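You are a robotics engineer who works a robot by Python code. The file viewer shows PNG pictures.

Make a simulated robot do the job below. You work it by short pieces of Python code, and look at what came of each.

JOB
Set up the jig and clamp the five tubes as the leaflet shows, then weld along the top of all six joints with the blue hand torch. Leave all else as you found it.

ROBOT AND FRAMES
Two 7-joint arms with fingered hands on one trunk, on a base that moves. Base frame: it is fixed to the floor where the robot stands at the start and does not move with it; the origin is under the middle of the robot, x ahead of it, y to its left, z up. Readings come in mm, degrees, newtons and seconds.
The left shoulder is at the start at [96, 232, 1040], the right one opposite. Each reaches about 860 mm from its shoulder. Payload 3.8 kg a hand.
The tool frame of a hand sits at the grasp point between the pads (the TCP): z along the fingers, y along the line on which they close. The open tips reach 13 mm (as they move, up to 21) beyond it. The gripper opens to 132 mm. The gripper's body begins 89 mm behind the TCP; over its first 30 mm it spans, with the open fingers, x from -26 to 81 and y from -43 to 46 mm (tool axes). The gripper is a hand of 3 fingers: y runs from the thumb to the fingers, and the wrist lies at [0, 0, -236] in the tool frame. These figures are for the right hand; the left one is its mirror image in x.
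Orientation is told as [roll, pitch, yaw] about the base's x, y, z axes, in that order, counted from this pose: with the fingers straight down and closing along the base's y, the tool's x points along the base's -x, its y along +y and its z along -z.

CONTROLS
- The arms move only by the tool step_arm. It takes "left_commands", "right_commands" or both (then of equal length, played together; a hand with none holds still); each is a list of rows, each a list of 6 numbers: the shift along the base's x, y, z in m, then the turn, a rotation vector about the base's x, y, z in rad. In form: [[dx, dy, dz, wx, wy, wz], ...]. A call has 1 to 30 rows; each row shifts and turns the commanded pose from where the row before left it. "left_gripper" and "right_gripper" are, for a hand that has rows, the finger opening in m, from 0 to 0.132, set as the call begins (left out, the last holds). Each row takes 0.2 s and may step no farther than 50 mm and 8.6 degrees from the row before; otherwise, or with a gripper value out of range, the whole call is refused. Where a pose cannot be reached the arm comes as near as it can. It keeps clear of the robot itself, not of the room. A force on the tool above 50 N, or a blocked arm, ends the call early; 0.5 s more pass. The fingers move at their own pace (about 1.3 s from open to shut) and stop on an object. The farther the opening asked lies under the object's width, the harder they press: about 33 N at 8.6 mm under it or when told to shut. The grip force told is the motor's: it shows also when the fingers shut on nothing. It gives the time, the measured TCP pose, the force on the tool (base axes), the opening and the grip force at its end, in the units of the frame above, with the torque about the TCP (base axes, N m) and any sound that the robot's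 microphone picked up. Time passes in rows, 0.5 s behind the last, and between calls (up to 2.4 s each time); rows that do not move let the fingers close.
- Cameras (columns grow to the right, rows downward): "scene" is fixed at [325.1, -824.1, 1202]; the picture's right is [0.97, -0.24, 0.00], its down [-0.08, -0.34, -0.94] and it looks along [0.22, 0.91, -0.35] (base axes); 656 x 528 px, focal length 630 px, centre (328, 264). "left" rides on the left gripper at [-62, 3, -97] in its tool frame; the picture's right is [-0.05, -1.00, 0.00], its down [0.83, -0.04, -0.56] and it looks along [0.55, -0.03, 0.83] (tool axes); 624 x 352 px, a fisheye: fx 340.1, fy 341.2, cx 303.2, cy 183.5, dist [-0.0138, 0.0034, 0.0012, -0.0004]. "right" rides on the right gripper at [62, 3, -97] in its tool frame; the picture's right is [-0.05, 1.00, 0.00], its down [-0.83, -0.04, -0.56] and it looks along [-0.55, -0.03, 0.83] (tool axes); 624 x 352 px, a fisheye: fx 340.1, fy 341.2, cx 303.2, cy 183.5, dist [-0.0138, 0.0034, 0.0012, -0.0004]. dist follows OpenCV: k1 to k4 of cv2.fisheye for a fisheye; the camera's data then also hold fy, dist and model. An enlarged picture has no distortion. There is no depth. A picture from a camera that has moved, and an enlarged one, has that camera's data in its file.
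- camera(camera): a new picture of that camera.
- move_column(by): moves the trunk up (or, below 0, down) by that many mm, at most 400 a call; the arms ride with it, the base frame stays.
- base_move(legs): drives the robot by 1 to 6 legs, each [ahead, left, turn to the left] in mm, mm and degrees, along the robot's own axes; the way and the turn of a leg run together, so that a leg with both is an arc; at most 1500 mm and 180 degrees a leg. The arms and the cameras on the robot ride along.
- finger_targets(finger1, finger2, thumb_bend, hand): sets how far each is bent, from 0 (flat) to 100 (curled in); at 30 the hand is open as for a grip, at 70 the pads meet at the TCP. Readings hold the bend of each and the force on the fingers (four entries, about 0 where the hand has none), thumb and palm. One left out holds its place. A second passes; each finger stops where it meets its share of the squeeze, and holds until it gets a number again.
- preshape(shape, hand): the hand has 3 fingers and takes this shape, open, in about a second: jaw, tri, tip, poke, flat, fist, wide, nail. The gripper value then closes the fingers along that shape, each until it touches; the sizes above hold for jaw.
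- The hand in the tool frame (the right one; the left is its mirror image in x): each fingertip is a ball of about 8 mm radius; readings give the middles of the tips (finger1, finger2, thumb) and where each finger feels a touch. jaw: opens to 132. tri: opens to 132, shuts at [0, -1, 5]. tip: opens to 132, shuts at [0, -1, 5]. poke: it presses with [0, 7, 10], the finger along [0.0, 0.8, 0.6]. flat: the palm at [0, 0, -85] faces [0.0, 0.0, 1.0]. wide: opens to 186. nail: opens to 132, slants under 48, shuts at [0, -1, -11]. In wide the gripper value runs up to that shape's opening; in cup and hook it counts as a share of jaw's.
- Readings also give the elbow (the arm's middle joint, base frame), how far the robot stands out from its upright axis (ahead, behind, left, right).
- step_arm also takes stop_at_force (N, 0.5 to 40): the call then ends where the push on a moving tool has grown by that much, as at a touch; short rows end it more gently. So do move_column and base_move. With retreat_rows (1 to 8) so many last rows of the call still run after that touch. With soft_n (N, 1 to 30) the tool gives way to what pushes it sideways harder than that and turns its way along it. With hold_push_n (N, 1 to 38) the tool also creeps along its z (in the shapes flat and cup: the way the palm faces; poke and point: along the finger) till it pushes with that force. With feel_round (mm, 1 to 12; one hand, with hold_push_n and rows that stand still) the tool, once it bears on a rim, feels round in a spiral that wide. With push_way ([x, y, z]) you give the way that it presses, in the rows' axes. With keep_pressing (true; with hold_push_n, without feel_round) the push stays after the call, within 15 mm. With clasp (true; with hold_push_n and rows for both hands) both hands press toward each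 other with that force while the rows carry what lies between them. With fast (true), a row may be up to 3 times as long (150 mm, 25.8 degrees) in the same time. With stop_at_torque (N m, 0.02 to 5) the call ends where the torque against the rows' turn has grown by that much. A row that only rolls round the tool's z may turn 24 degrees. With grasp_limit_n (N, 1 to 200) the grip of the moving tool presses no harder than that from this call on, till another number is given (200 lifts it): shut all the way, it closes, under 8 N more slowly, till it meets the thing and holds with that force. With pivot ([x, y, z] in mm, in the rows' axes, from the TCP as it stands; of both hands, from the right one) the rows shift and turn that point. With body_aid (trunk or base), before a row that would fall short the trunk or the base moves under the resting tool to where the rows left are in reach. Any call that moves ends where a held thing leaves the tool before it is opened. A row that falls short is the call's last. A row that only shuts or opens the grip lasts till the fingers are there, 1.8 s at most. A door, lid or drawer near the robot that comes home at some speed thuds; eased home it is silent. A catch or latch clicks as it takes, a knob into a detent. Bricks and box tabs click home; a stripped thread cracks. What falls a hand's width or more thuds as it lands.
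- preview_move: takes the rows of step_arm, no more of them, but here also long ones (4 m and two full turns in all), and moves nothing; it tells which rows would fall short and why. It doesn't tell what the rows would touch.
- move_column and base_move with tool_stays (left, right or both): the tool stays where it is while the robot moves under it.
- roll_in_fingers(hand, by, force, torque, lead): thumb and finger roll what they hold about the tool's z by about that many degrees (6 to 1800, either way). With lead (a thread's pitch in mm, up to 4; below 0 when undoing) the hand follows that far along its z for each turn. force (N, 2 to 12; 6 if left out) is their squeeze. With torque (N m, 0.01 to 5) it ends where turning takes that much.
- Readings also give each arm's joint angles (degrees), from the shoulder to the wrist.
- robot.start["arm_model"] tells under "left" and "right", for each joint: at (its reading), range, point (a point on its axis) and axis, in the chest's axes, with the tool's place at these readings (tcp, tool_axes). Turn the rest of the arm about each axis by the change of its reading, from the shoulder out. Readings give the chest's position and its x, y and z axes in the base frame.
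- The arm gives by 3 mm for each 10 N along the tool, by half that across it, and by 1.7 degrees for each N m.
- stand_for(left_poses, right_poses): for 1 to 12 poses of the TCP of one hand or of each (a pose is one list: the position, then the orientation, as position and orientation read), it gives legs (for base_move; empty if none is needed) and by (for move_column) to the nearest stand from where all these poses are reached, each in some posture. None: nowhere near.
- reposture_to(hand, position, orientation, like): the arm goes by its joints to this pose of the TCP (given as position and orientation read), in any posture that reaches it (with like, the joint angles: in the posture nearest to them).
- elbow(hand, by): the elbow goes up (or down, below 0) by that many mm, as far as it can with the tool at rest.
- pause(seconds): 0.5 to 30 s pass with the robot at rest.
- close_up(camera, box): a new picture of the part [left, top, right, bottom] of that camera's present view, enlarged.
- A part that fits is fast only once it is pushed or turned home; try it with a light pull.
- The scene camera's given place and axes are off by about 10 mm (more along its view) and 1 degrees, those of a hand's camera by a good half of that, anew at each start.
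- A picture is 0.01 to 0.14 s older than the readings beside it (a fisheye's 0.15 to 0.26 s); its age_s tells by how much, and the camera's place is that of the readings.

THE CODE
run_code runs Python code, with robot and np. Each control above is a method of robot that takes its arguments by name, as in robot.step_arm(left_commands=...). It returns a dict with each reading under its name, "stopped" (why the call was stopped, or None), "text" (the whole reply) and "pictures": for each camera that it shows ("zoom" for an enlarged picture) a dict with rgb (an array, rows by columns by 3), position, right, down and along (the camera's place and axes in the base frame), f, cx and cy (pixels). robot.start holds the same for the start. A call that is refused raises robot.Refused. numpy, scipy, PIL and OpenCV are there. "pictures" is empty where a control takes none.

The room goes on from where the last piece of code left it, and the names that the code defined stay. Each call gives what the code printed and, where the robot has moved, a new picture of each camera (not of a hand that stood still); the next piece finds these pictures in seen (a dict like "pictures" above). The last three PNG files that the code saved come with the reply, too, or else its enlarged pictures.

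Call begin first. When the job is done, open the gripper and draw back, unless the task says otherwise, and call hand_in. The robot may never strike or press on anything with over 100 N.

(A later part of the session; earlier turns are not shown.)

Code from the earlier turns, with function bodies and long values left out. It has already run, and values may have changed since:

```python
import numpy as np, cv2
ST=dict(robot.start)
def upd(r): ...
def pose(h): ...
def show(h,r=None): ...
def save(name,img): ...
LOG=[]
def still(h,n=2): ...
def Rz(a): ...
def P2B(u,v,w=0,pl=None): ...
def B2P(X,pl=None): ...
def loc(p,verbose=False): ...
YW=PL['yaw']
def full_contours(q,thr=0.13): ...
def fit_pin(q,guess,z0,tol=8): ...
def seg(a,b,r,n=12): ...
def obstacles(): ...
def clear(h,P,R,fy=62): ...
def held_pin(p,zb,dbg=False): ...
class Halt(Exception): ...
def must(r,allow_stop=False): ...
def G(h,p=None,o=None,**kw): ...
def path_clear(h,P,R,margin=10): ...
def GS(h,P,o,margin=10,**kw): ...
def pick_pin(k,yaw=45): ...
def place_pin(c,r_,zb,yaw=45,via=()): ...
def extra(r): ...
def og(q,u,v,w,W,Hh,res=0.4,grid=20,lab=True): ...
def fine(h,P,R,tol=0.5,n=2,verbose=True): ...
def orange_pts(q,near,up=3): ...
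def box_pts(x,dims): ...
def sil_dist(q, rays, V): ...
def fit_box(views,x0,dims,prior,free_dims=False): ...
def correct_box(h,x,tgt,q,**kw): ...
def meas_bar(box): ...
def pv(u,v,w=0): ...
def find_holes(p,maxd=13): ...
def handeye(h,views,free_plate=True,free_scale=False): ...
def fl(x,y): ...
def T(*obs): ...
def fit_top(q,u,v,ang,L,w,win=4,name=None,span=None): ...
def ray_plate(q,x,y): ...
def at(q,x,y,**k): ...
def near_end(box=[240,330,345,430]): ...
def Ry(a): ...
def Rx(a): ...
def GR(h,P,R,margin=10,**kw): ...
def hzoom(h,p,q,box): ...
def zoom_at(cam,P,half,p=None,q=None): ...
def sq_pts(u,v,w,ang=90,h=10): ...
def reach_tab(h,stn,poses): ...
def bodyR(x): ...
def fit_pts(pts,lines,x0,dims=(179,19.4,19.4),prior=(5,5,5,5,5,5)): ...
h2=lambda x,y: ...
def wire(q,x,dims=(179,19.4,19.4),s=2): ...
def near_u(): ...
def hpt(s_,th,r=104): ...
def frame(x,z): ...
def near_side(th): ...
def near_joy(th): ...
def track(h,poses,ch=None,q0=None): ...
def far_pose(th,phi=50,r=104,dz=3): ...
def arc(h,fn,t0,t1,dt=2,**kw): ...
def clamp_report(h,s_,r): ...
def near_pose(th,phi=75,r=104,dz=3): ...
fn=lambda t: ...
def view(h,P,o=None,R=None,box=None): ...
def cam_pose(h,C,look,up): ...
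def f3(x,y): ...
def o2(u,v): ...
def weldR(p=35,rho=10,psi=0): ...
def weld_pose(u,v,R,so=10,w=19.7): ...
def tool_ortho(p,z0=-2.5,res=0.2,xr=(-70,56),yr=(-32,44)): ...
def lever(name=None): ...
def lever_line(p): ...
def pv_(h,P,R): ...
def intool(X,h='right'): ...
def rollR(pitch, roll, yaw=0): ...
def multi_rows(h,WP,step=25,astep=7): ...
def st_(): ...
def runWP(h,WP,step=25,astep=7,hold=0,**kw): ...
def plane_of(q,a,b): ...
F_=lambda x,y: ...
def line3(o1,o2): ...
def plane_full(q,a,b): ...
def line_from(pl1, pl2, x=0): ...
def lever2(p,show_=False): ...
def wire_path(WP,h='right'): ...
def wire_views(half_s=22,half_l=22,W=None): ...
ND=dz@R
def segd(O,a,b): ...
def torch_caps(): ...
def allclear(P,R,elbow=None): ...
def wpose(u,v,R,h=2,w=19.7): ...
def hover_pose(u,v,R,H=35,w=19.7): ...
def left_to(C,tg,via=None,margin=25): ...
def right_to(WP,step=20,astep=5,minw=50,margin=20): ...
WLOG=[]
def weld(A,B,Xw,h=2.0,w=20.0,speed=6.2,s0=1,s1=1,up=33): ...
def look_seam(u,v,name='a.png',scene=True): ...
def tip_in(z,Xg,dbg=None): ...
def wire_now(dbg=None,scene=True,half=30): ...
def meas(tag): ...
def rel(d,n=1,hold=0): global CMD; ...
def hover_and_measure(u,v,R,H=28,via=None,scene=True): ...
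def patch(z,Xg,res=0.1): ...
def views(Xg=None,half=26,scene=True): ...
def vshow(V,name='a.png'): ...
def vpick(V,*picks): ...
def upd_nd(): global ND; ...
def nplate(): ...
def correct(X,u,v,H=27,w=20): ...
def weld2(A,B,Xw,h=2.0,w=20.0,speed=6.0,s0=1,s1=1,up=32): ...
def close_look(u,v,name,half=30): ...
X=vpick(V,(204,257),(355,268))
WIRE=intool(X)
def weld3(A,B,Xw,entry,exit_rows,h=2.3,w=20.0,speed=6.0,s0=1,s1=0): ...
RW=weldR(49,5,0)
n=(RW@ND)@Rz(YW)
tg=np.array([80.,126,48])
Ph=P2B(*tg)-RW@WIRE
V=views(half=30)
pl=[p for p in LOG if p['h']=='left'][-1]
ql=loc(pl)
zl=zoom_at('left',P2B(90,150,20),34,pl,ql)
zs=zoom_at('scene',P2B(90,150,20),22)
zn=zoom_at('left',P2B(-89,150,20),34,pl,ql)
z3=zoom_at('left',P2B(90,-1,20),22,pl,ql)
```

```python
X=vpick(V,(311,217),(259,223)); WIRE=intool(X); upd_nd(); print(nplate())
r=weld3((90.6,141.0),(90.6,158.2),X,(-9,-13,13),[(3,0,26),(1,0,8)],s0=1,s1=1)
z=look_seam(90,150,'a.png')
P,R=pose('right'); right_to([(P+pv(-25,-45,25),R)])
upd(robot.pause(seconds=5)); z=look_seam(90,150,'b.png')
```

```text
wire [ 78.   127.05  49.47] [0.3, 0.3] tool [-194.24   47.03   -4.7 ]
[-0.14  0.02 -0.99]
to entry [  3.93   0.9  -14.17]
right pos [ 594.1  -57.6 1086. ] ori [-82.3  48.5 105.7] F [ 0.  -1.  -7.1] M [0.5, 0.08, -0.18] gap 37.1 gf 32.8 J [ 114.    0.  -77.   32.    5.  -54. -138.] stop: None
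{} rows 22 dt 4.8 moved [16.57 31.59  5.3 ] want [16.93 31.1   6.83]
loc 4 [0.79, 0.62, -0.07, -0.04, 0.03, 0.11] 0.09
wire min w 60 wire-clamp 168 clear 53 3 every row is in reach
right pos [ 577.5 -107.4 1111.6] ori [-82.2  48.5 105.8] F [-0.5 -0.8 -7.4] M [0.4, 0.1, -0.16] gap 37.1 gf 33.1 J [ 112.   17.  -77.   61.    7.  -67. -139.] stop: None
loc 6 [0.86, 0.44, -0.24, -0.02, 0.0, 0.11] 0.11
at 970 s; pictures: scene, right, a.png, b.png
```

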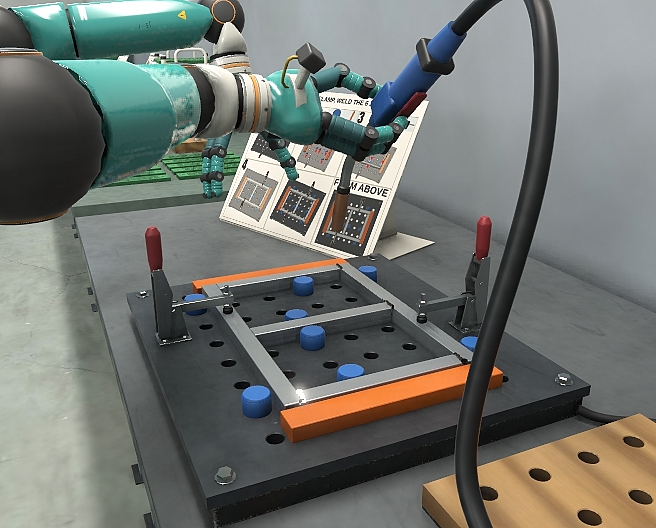

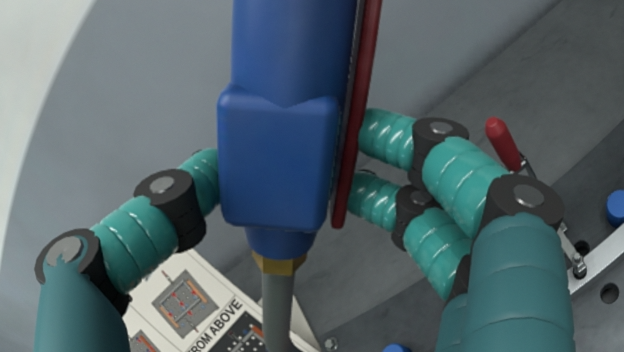

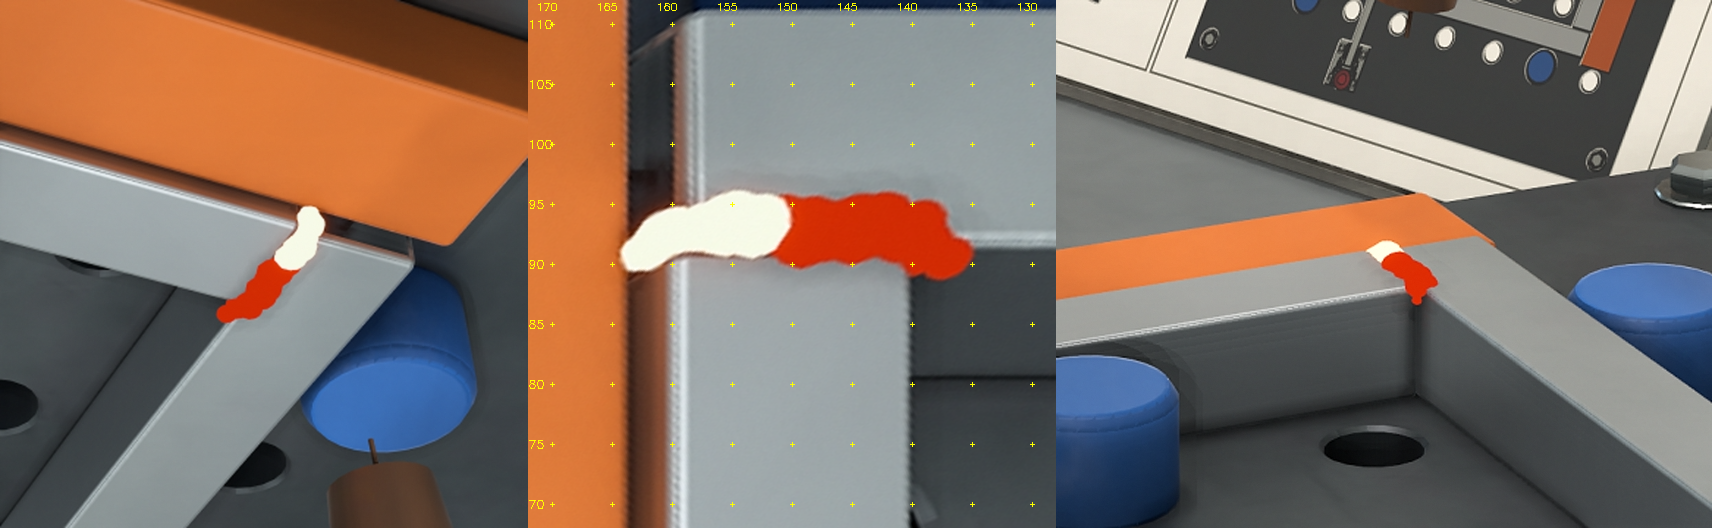

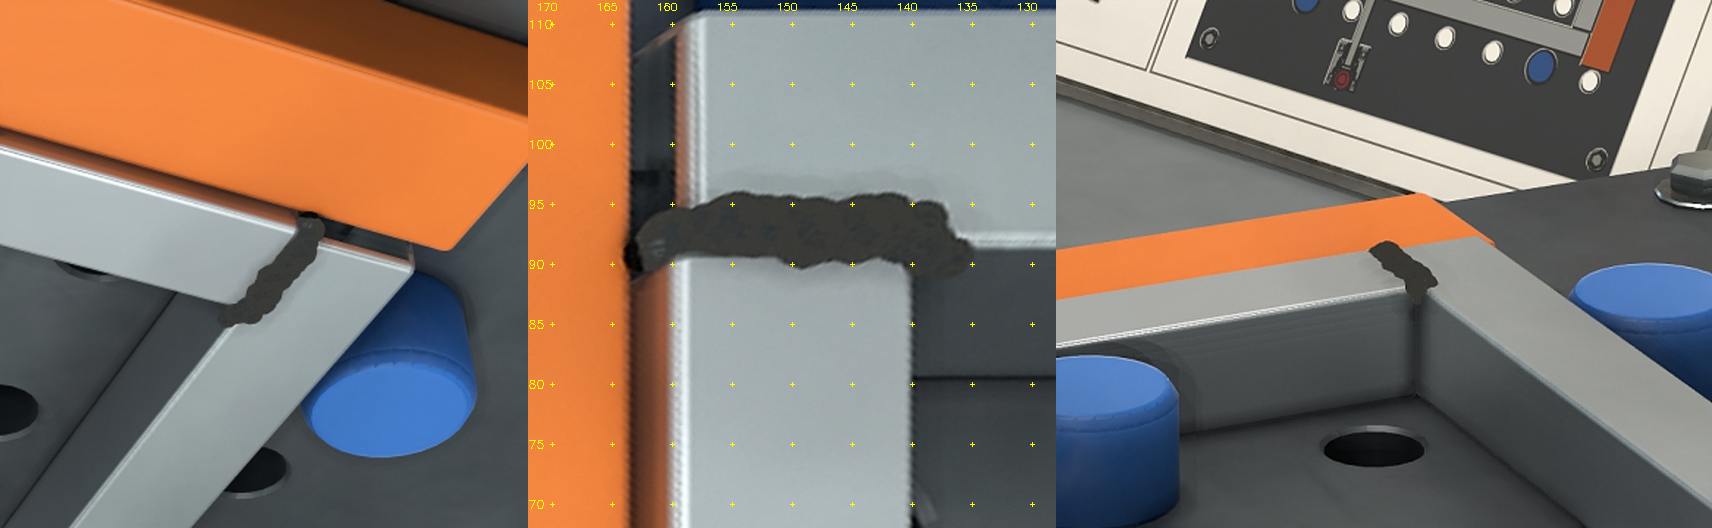

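```python
res=[]
for p_ in (46,50,54,58):
    for rho in (0,3,6,9,12):
        for psi in (0,5,10,15,20,25,30):
            R=weldR(p_,rho,psi); n=(R@ND)@Rz(YW)
            tilt=np.degrees(np.arccos(-n[2]))
            cs=np.min([allclear(wpose(-88.4,v,R),R) for v in (139,150,160)],0)
            res.append((round(float(max(0,28-cs.min())+0.35*max(0,tilt-8)+0.25*psi),1),p_,rho,psi,round(tilt),np.round(n,2).tolist(),np.round(cs).tolist()))
res.sort()
for x in res[:10]: print(x)
print(WIRE,ND)
```

```text
(3.2, 58, 12, 0, 17, [-0.26, -0.13, -0.96], [28.0, 64.0, 83.0])
(4.3, 58, 12, 5, 17, [-0.24, -0.15, -0.96], [29.0, 65.0, 79.0])
(5.5, 58, 12, 10, 17, [-0.23, -0.17, -0.96], [31.0, 65.0, 74.0])
(5.7, 46, 6, 20, 10, [-0.17, 0.02, -0.99], [28.0, 62.0, 58.0])
(6.2, 46, 3, 25, 7, [-0.13, 0.03, -0.99], [31.0, 62.0, 59.0])
(6.2, 50, 3, 25, 6, [-0.1, -0.04, -0.99], [29.0, 63.0, 58.0])
(6.2, 50, 12, 15, 15, [-0.25, -0.06, -0.97], [30.0, 63.0, 63.0])
(6.3, 54, 12, 15, 15, [-0.23, -0.13, -0.96], [31.0, 64.0, 66.0])
(6.4, 46, 12, 15, 16, [-0.27, 0.01, -0.96], [30.0, 62.0, 60.0])
(6.4, 50, 9, 20, 12, [-0.2, -0.06, -0.98], [32.0, 63.0, 60.0])
[-194.24   47.03   -4.7 ] [-0.77  0.64 -0.05]
at 970 s; pictures: none, as the robot has not moved
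```

```python
RW=weldR(50,7,18); print(np.round((RW@ND)@Rz(YW),2),[np.round(allclear(wpose(-88.4,v,RW),RW)) for v in (139,150,160)])
left_to((-30,350,210),(-50,150,20))
tg=np.array([-81.,126,50]); Ph=P2B(*tg)-RW@WIRE
right_to([(P2B(-10,115,100)-RW@WIRE,RW),(Ph+[0,0,30],RW),(Ph,RW)],minw=44,step=20,astep=4)
print('M tool',np.round(np.array(ST['right_moment'])@pose('right')[1]*100))
V=views(half=34); vshow(V)
```

```text
[-0.17 -0.05 -0.99] [array([38., 63., 69.]), array([31., 74., 64.]), array([26., 84., 60.])]
left TCP [-39. 267. 132.] [-1. 13. 92.] clear 173 every row is in reach
left pos [408.1 113.5 986.4] ori [-0.7 12.6 91.8] F [ 0.2 -0.3  0.2] M [-0.01, 0.0, 0.01] gap 131.4 gf 0.0 J [107.  62. -76.  46. -71.  94.   2.] stop: None
wire min w 50 wire-clamp 60 clear 55 11 every row is in reach
right pos [ 455.5  -97.7 1082.3] ori [-79.   50.  126.7] F [-0.1 -1.1 -6.1] M [0.32, 0.21, -0.17] gap 37.1 gf 32.9 J [ 107.   30.  -78.   97.    5.  -71. -138.] stop: None
M tool [-12.   5.  40.]
loc 6 [0.01, -0.54, -0.04, 0.02, 0.01, 0.09] 0.07
at 974 s; pictures: scene, right, left, a.png
```

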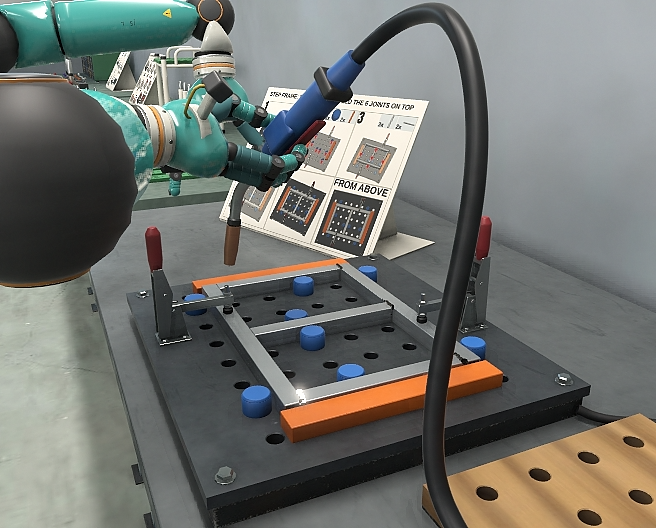

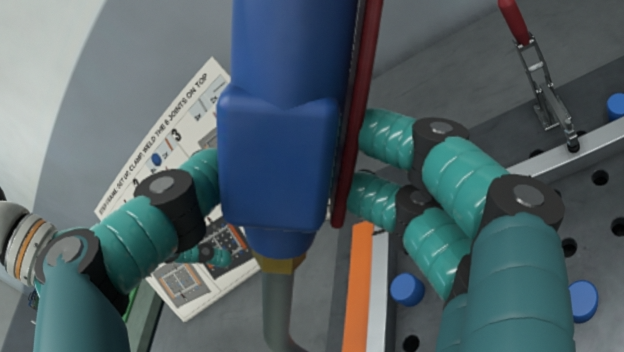

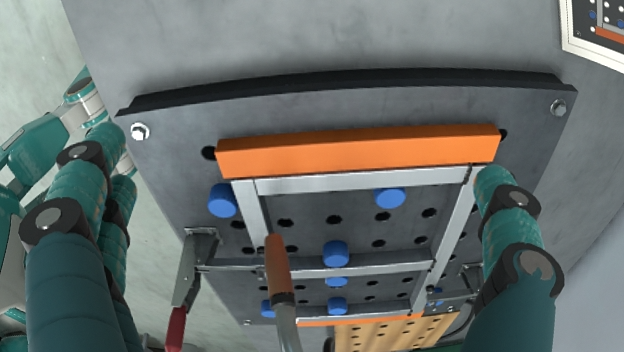

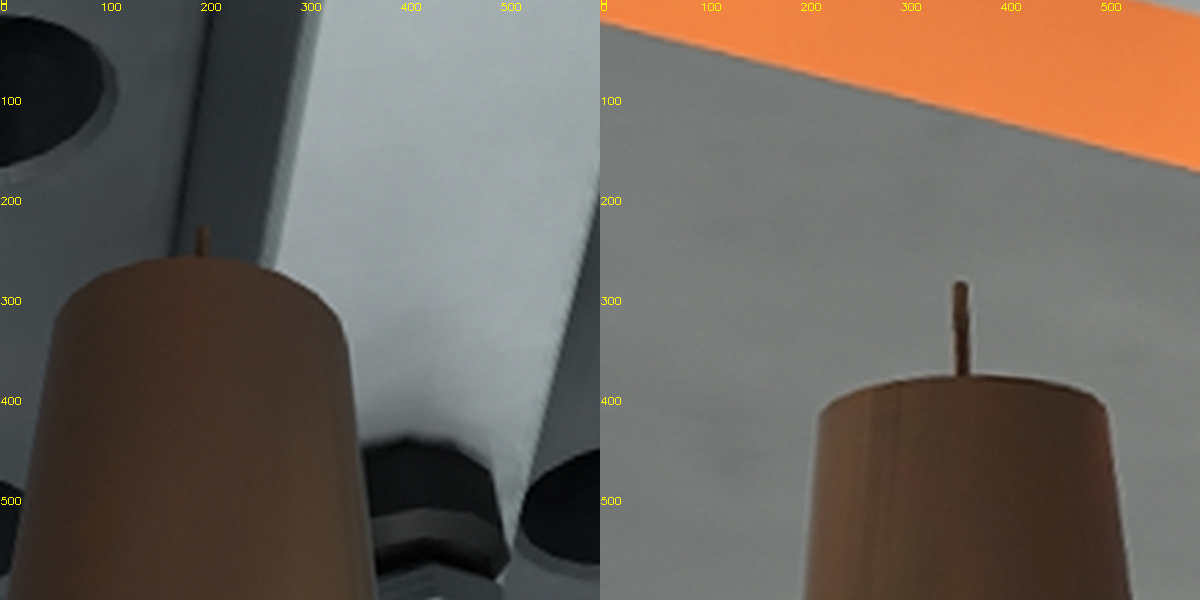

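```python
X=vpick(V,(202,227),(361,281)); WIRE=intool(X); upd_nd(); print(nplate())
def rehearse(A,B,Xw,entry,h=2.3,w=20.0,lift=28):
    n_=nplate(); ax=-n_/-n_[2]; L=np.array([0,0,lift])
    A=np.array([A[0],A[1],w])+ax*h; B=np.array([B[0],B[1],w])+ax*h; E=A+np.array(entry,float); H0=E+[0,0,13]
    row=lambda x:[float(t)/1000 for t in pv(*x)]+[0.,0.,0.]
    def run(rows):
        r=upd(robot.step_arm(right_commands=rows)); 
        if r['stopped']: raise Halt(r['stopped'])
    d=H0+L-np.array(Xw); run([row(d/2)]*2+[row((0,0,0))])
    d0=E-H0; s=(B-A)/15
    run([row(d0*0.7),row(d0*0.3),row((A-E)*0.7),row((A-E)*0.3),row((0,0,0))]+[row(s)]*4)
    c1=A+L+s*4; V1=views(P2B(*c1),half=30)
    run([row(s)]*8); c2=A+L+s*12; V2=views(P2B(*c2),half=30)
    d=H0-c2; run([row(d/2+[0,0,8]),row(d/2),row((0,0,-8)),row((0,0,0))])
    V3=views(P2B(*H0),half=30)
    return (V1,c1),(V2,c2),(V3,H0)
RH=rehearse((-88.4,141.2),(-88.4,158.7),X,(7,-14,13))
for (Vv,c),nm in zip(RH,'abc'): vshow(Vv,nm+'.png')
```

```text
wire [-76.65 128.29  50.04] [0.6, 0.6] tool [-193.86   45.84    0.26]
[-0.14 -0.05 -0.99]
loc 5 [0.14, -0.3, -0.14, -0.0, -0.0, 0.01] 0.08
loc 3 [0.09, -0.52, -0.05, 0.04, -0.1, -0.03] 0.06
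loc 4 [0.3, -0.21, -0.12, -0.02, 0.07, 0.04] 0.06
at 980 s; pictures: scene, right, a.png, b.png, c.png
```

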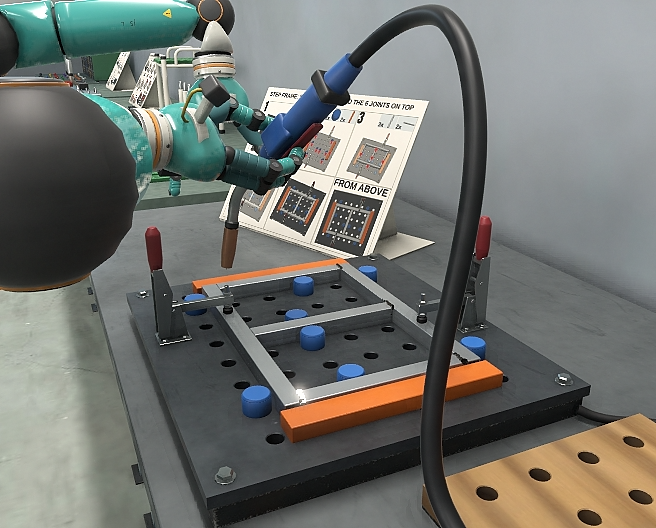

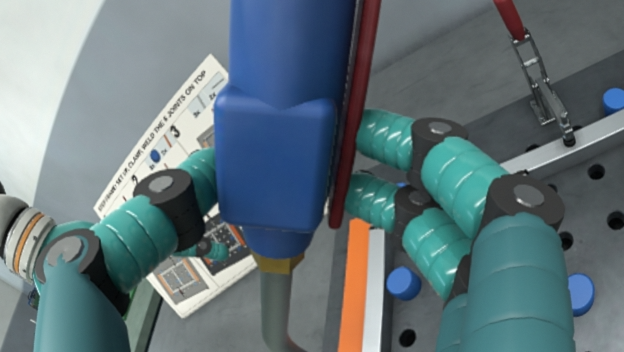

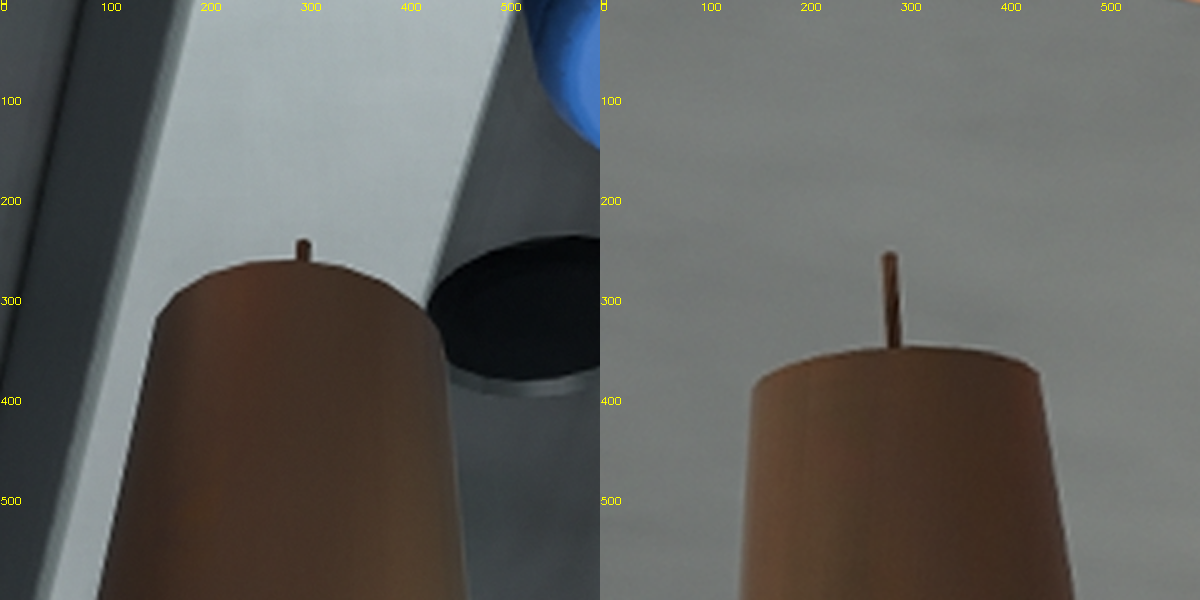

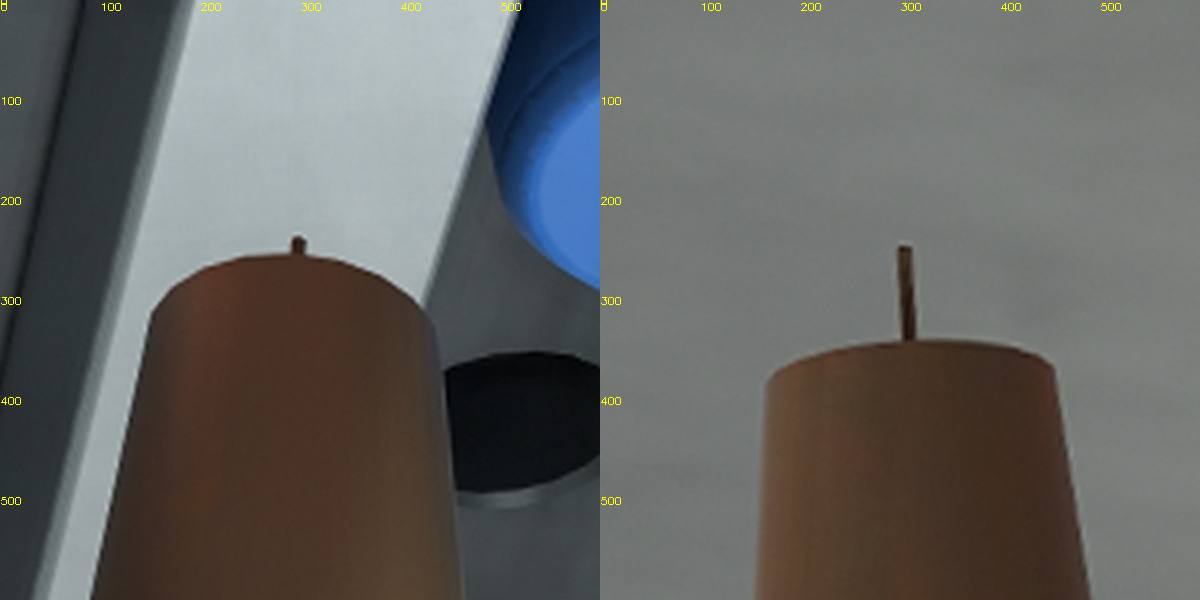

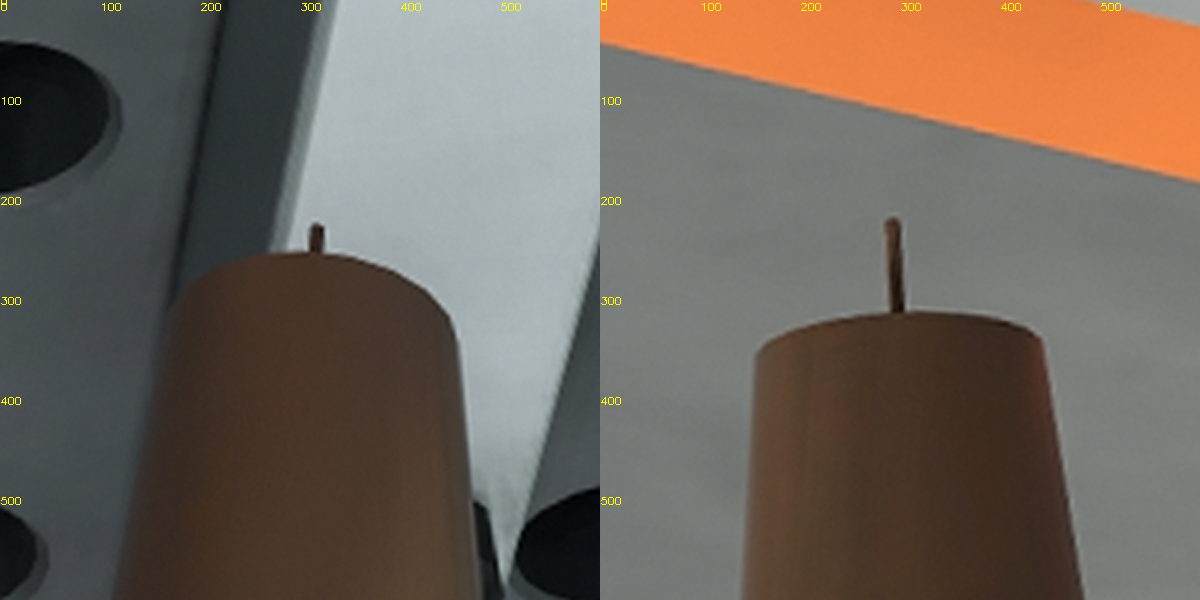

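```python
e1=vpick(RH[0][0],(303,240),(289,253))-RH[0][1]; e2=vpick(RH[1][0],(298,237),(305,246))-RH[1][1]; e3=vpick(RH[2][0],(317,224),(292,218))-RH[2][1]
print(e1,e2,e3); err=(e1+e2)/2; assert np.linalg.norm(err)<2.5
r=weld3((-88.4,141.2),(-88.4,158.7),RH[2][1]+err,(7,-14,13),[(3,1,26),(1,0,8)],s0=1,s1=1)
z=look_seam(-89,150,'a.png')
P,R=pose('right'); right_to([(P+pv(5,-10,30),R),(P+pv(45,-45,50),R)])
upd(robot.pause(seconds=5)); z=look_seam(-89,150,'b.png')
```

```text
wire [-88.25 146.65  50.79] [0.2, 0.2] tool [-204.61   26.08   -1.38]
wire [-87.79 155.75  50.41] [0.1, 0.1] tool [-209.98   19.48    1.89]
wire [-81.84 127.2   47.3 ] [0.2, 0.2] tool [-194.29   44.1    -0.87]
[-0.19  0.67  0.49] [0.27 0.44 0.11] [-0.78 -0.11 -1.  ]
to entry [ -0.04  -0.55 -13.3 ]
right pos [ 444.8  -70.4 1086.7] ori [-78.9  50.  126.7] F [-0.3 -1.3 -6.3] M [0.4, 0.21, -0.2] gap 36.5 gf 32.5 J [ 108.   25.  -78.   93.    6.  -72. -139.] stop: None
{} rows 23 dt 5.0 moved [-2.07 30.73  7.9 ] want [-3.04 31.95  7.7 ]
loc 6 [-0.05, -0.11, 0.26, -0.02, -0.05, 0.0] 0.06
wire min w 60 wire-clamp 83 clear 54 5 every row is in reach
right pos [ 494.3 -108.6 1135.6] ori [-78.9  49.9 126.7] F [-0.2 -0.4 -8.3] M [0.46, 0.26, -0.21] gap 36.5 gf 32.9 J [ 111.   33.  -75.   92.   12.  -64. -143.] stop: None
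loc 7 [-0.01, -0.52, -0.06, 0.03, -0.02, 0.05] 0.13
at 992 s; pictures: scene, right, a.png, b.png
```

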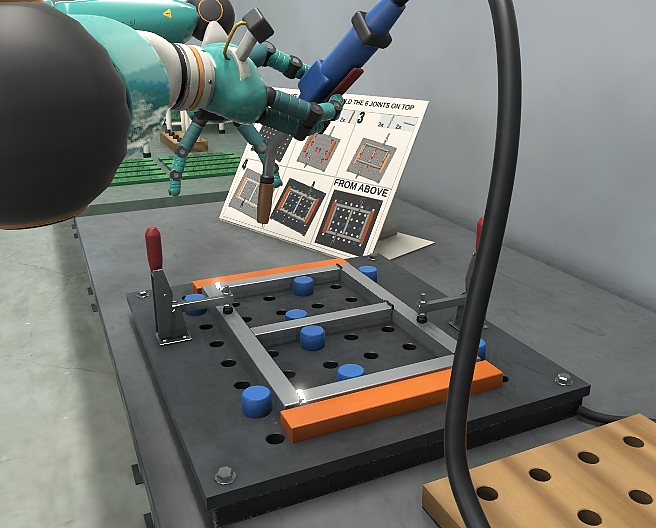

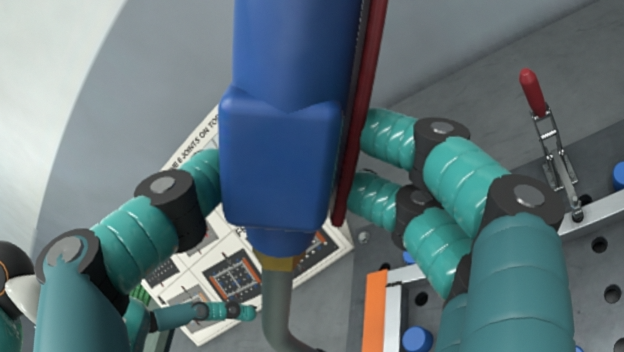

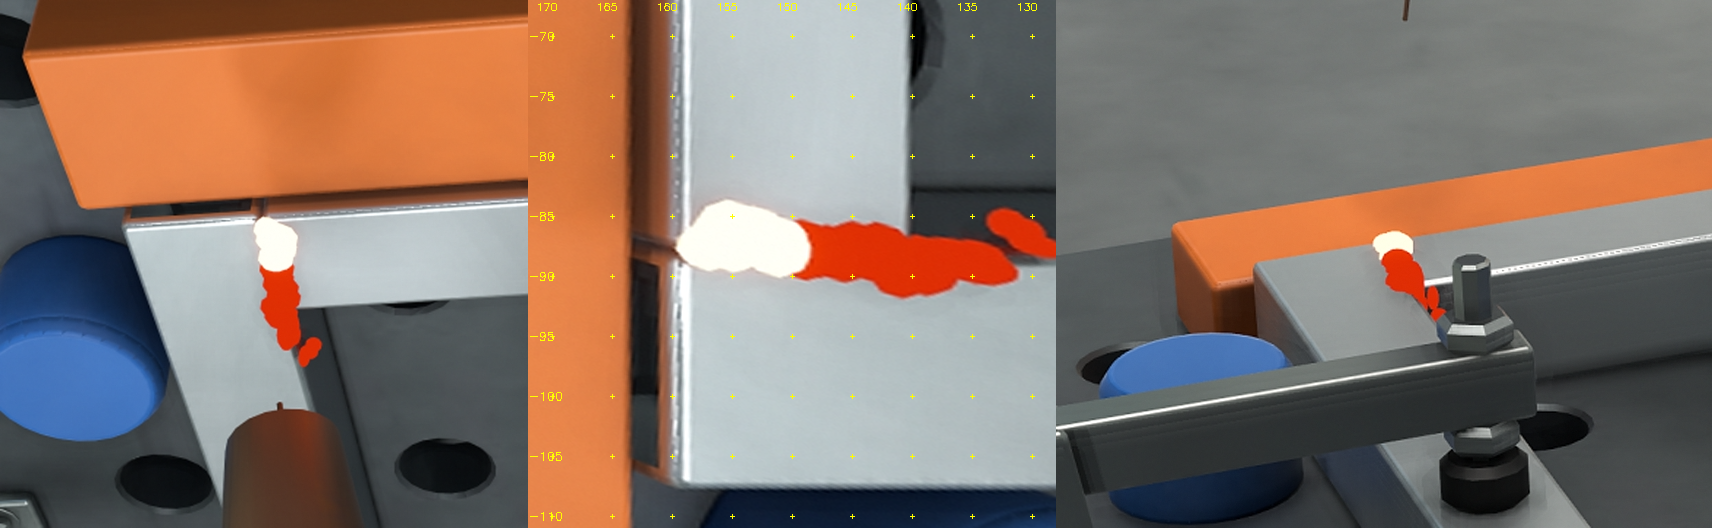

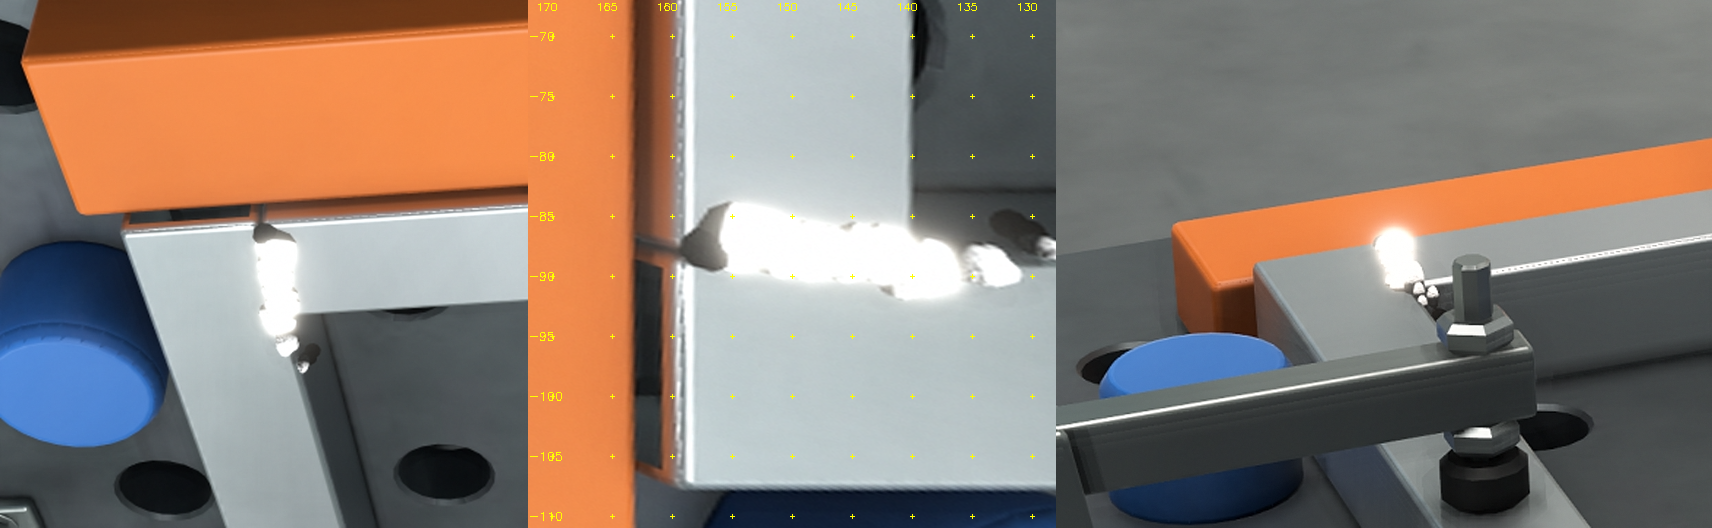

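```python
WIRE=np.array([-194.2,45.,-1.5]); upd_nd()
RW=weldR(49,-6,0); print(np.round((RW@ND)@Rz(YW),2),[np.round(allclear(wpose(-88.8,v,RW),RW)) for v in (-11,9)],np.round(allclear(wpose(-79,22,RW,30),RW)))
tg=np.array([-79.,-24,50]); Ph=P2B(*tg)-RW@WIRE
R1=weldR(49,4,8)
right_to([(P2B(-20,40,115)-R1@WIRE,R1),(P2B(-45,-25,95)-RW@WIRE,RW),(Ph+[0,0,20],RW),(Ph,RW)],minw=44,step=20,astep=4)
left_to((-15,235,190),(-50,0,20)); still('right',2)
print('M tool',np.round(np.array(ST['right_moment'])@pose('right')[1]*100))
V=views(half=30); vshow(V)
pl=[p for p in LOG if p['h']=='left'][-1]; ql=loc(pl)
zl=zoom_at('left',P2B(-89,-1,20),28,pl,ql); zs=zoom_at('scene',P2B(-89,-1,20),22)
save('b.png',np.hstack([og(zl,-89,-1,20,40,40,40/500,5),og(zs,-89,-1,20,40,40,40/500,5)]))
```

```text
[ 0.07  0.02 -1.  ] [array([106.,  54., 162.]), array([ 89.,  34., 149.])] [ 97.  28. 140.]
wire min w 50 wire-clamp 78 clear 71 14 every row is in reach
right pos [ 421.1 -274.9 1080.4] ori [-99.4  48.7  93.2] F [-0.9  0.4 -7.1] M [0.32, 0.12, -0.14] gap 37.2 gf 33.1 J [  98.   44.  -83.  124.  -16. -101. -131.] stop: None
left TCP [-29. 143. 124.] [-1. 21. 89.] clear 85 every row is in reach
left pos [440.6  -8.  980.7] ori [-1.2 20.6 88.5] F [-0.1 -0.4 -0.8] M [0.0, 0.03, 0.01] gap 131.4 gf 0.0 J [106.  52. -72.  47. -67.  91.   9.] stop: None
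M tool [-15.   3.  34.]
loc 8 [-0.51, -0.26, -1.04, -0.02, 0.04, 0.01] 0.06
at 997 s; pictures: scene, right, left, a.png, b.png
```

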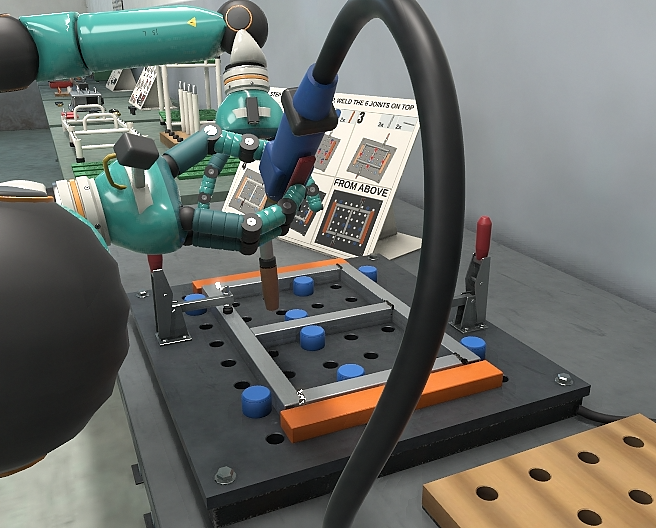

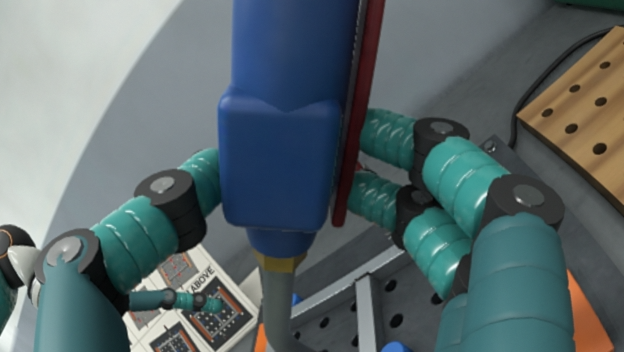

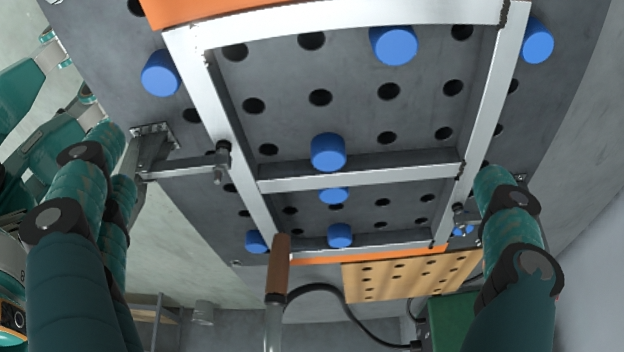

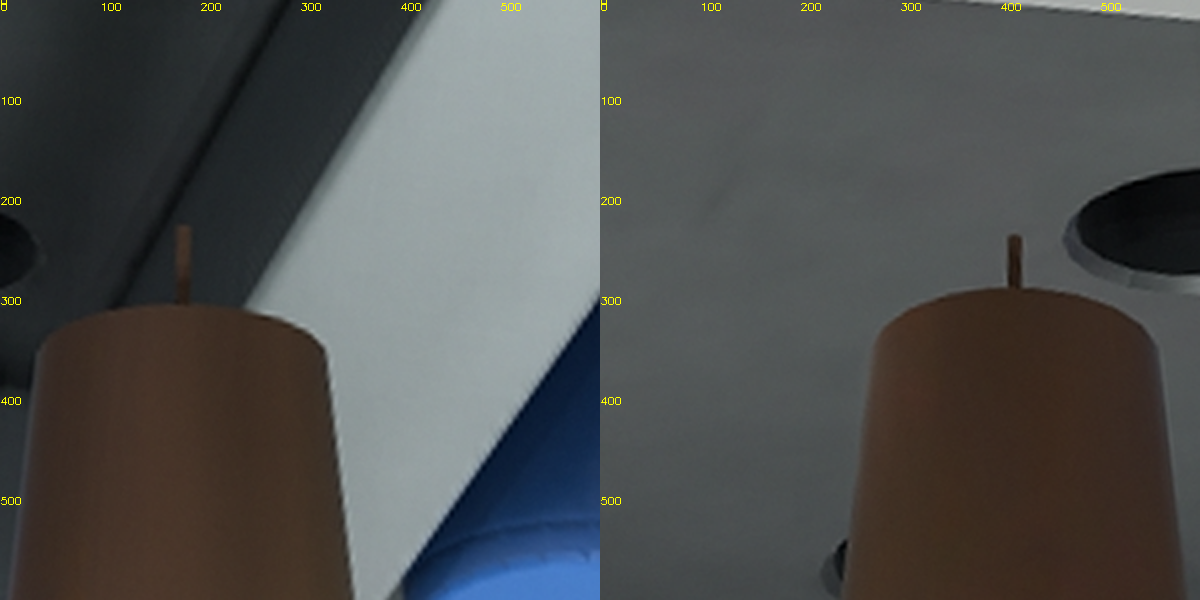

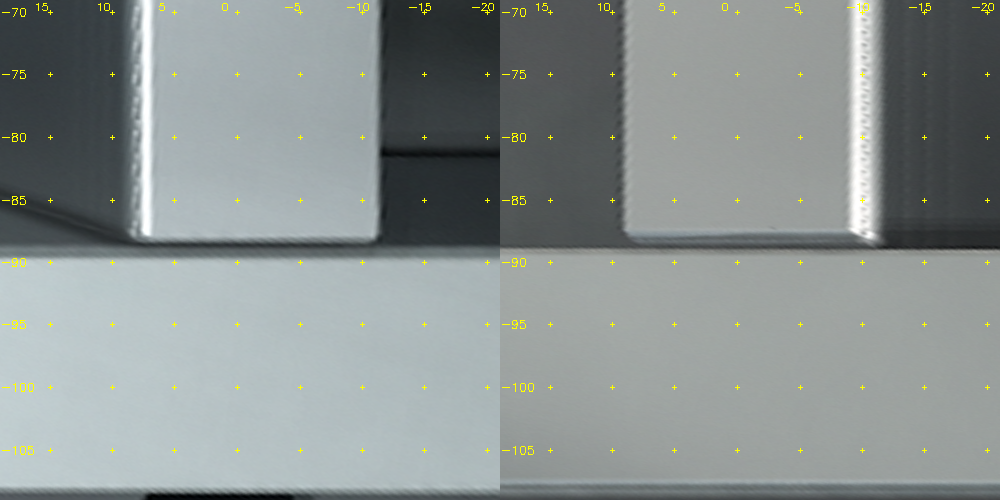

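```python
X=vpick(V,(183,227),(414,236)); WIRE=intool(X); upd_nd(); print(nplate())
A6,B6,E6=(-88.6,-10.0),(-88.6,8.2),(10,-12,13)
RH=rehearse(A6,B6,X,E6)
for (Vv,c),nm in zip(RH,'abc'): vshow(Vv,nm+'.png')
```

```text
wire [-70.84 -24.67  50.03] [0.1, 0.1] tool [-193.9    46.44    4.08]
[ 0.09  0.02 -1.  ]
loc 9 [-0.58, -0.03, -1.1, 0.01, 0.07, 0.04] 0.08
loc 8 [-0.77, -0.07, -1.06, 0.0, 0.02, 0.07] 0.08
loc 8 [-0.53, -0.19, -0.99, -0.01, 0.0, -0.04] 0.09
at 1003 s; pictures: scene, right, a.png, b.png, c.png
```

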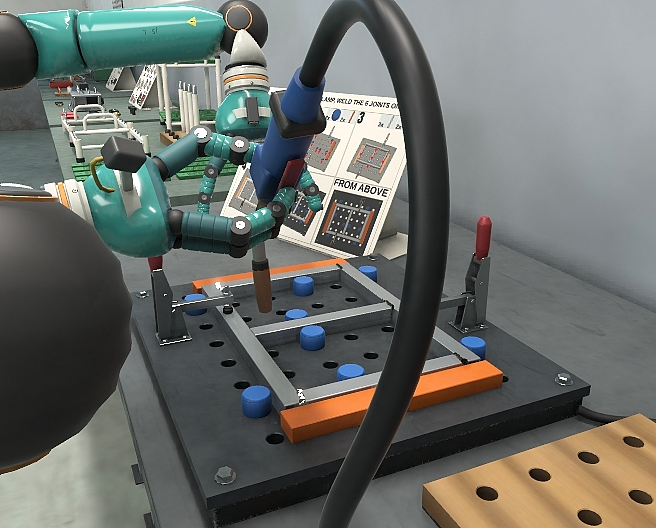

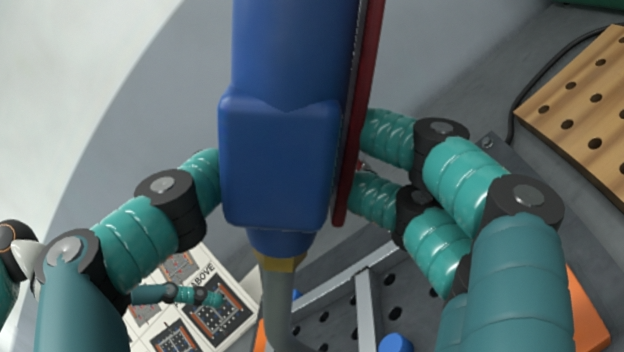

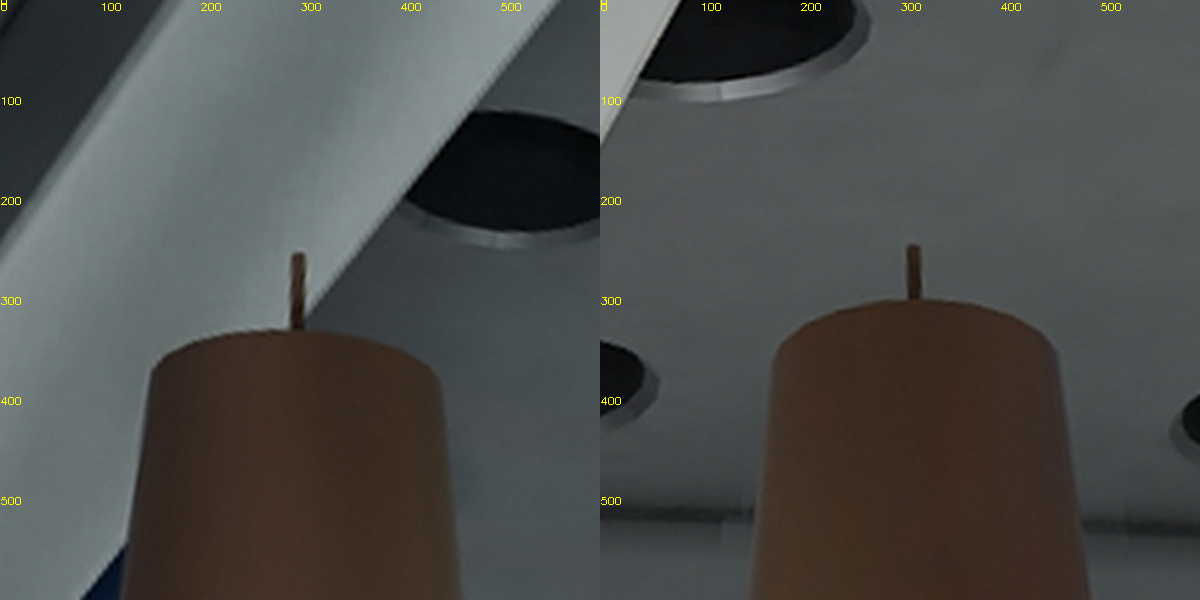

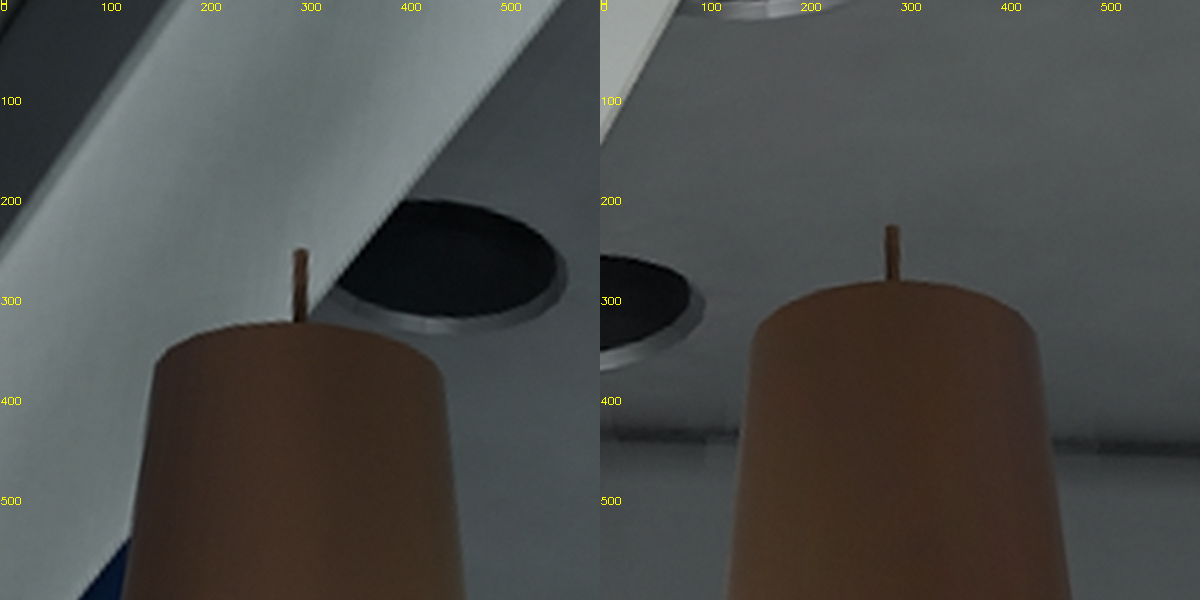

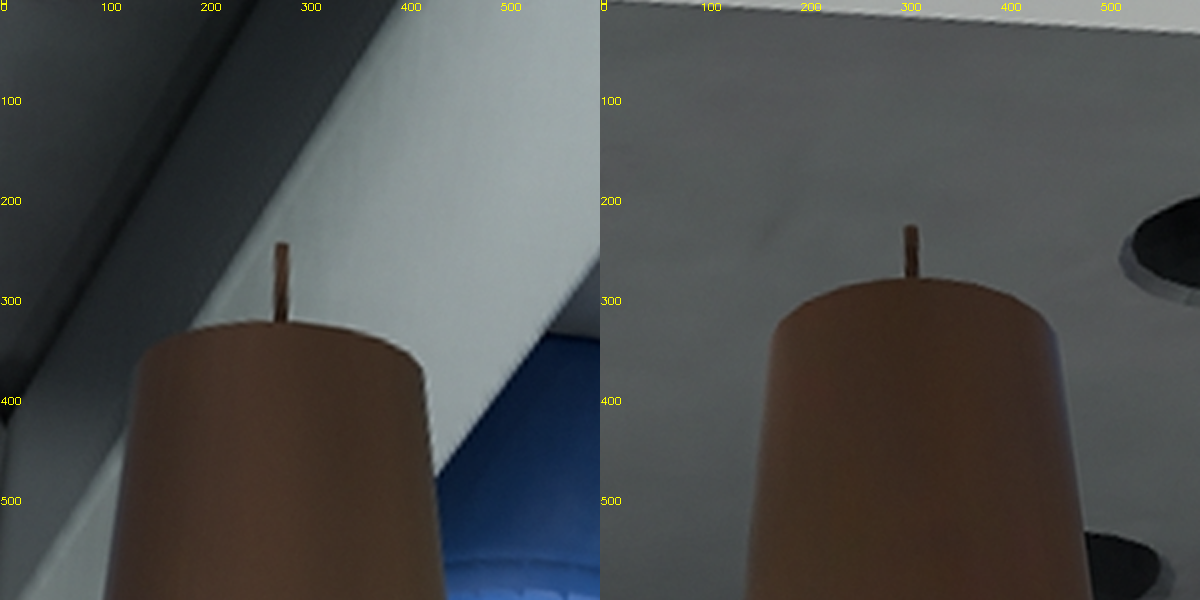

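```python
e1=vpick(RH[0][0],(298,253),(313,245))-RH[0][1]; e2=vpick(RH[1][0],(300,249),(292,226))-RH[1][1]; e3=vpick(RH[2][0],(281,243),(310,226))-RH[2][1]
print(e1,e2,e3); err=(e1+e2)/2; assert np.linalg.norm(err)<2.5
r=weld3(A6,B6,RH[2][1]+err,E6,[(5,6,5),(6,2,27)],s0=1,s1=0)
z=look_seam(-89,-1,'a.png')
P,R=pose('right'); right_to([(P+pv(20,-30,25),R),(P+pv(45,-80,35),R)])
upd(robot.pause(seconds=5)); z=look_seam(-89,-1,'b.png')
```

```text
wire [-88.64  -5.69  50.76] [0.3, 0.3] tool [-202.8    28.15   -5.17]
wire [-89.36   3.38  50.05] [0.1, 0.1] tool [-209.2    21.71   -5.94]
wire [-78.36 -23.25  48.06] [0.2, 0.2] tool [-194.17   43.94    4.71]
[ 0.18 -0.48  0.46] [-0.54 -1.13 -0.25] [ 0.45 -1.19 -0.24]
to entry [  0.18   0.81 -13.1 ]
right pos [ 407.1 -236.9 1084.2] ori [-99.2  48.9  93. ] F [ 0.  -0.2 -5.7] M [0.29, 0.1, -0.1] gap 37.2 gf 33.3 J [  99.   37.  -82.  120.  -15. -105. -133.] stop: None
{} rows 22 dt 5.1 moved [ 1.09 39.92  7.2 ] want [ 1.18 39.01  5.9 ]
loc 10 [-0.85, -0.12, -0.9, -0.03, -0.02, 0.01] 0.1
wire min w 59 wire-clamp 51 clear 36 6 every row is in reach
right pos [ 464.  -307.6 1118.4] ori [-99.3  48.8  93.3] F [ 1.6  0.4 -7.4] M [0.36, 0.09, -0.06] gap 37.2 gf 32.9 J [ 100.   53.  -79.  122.  -10.  -91. -132.] stop: None
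loc 10 [-0.67, -0.07, -1.04, 0.01, 0.06, 0.08] 0.08
at 1015 s; pictures: scene, right, a.png, b.png
```

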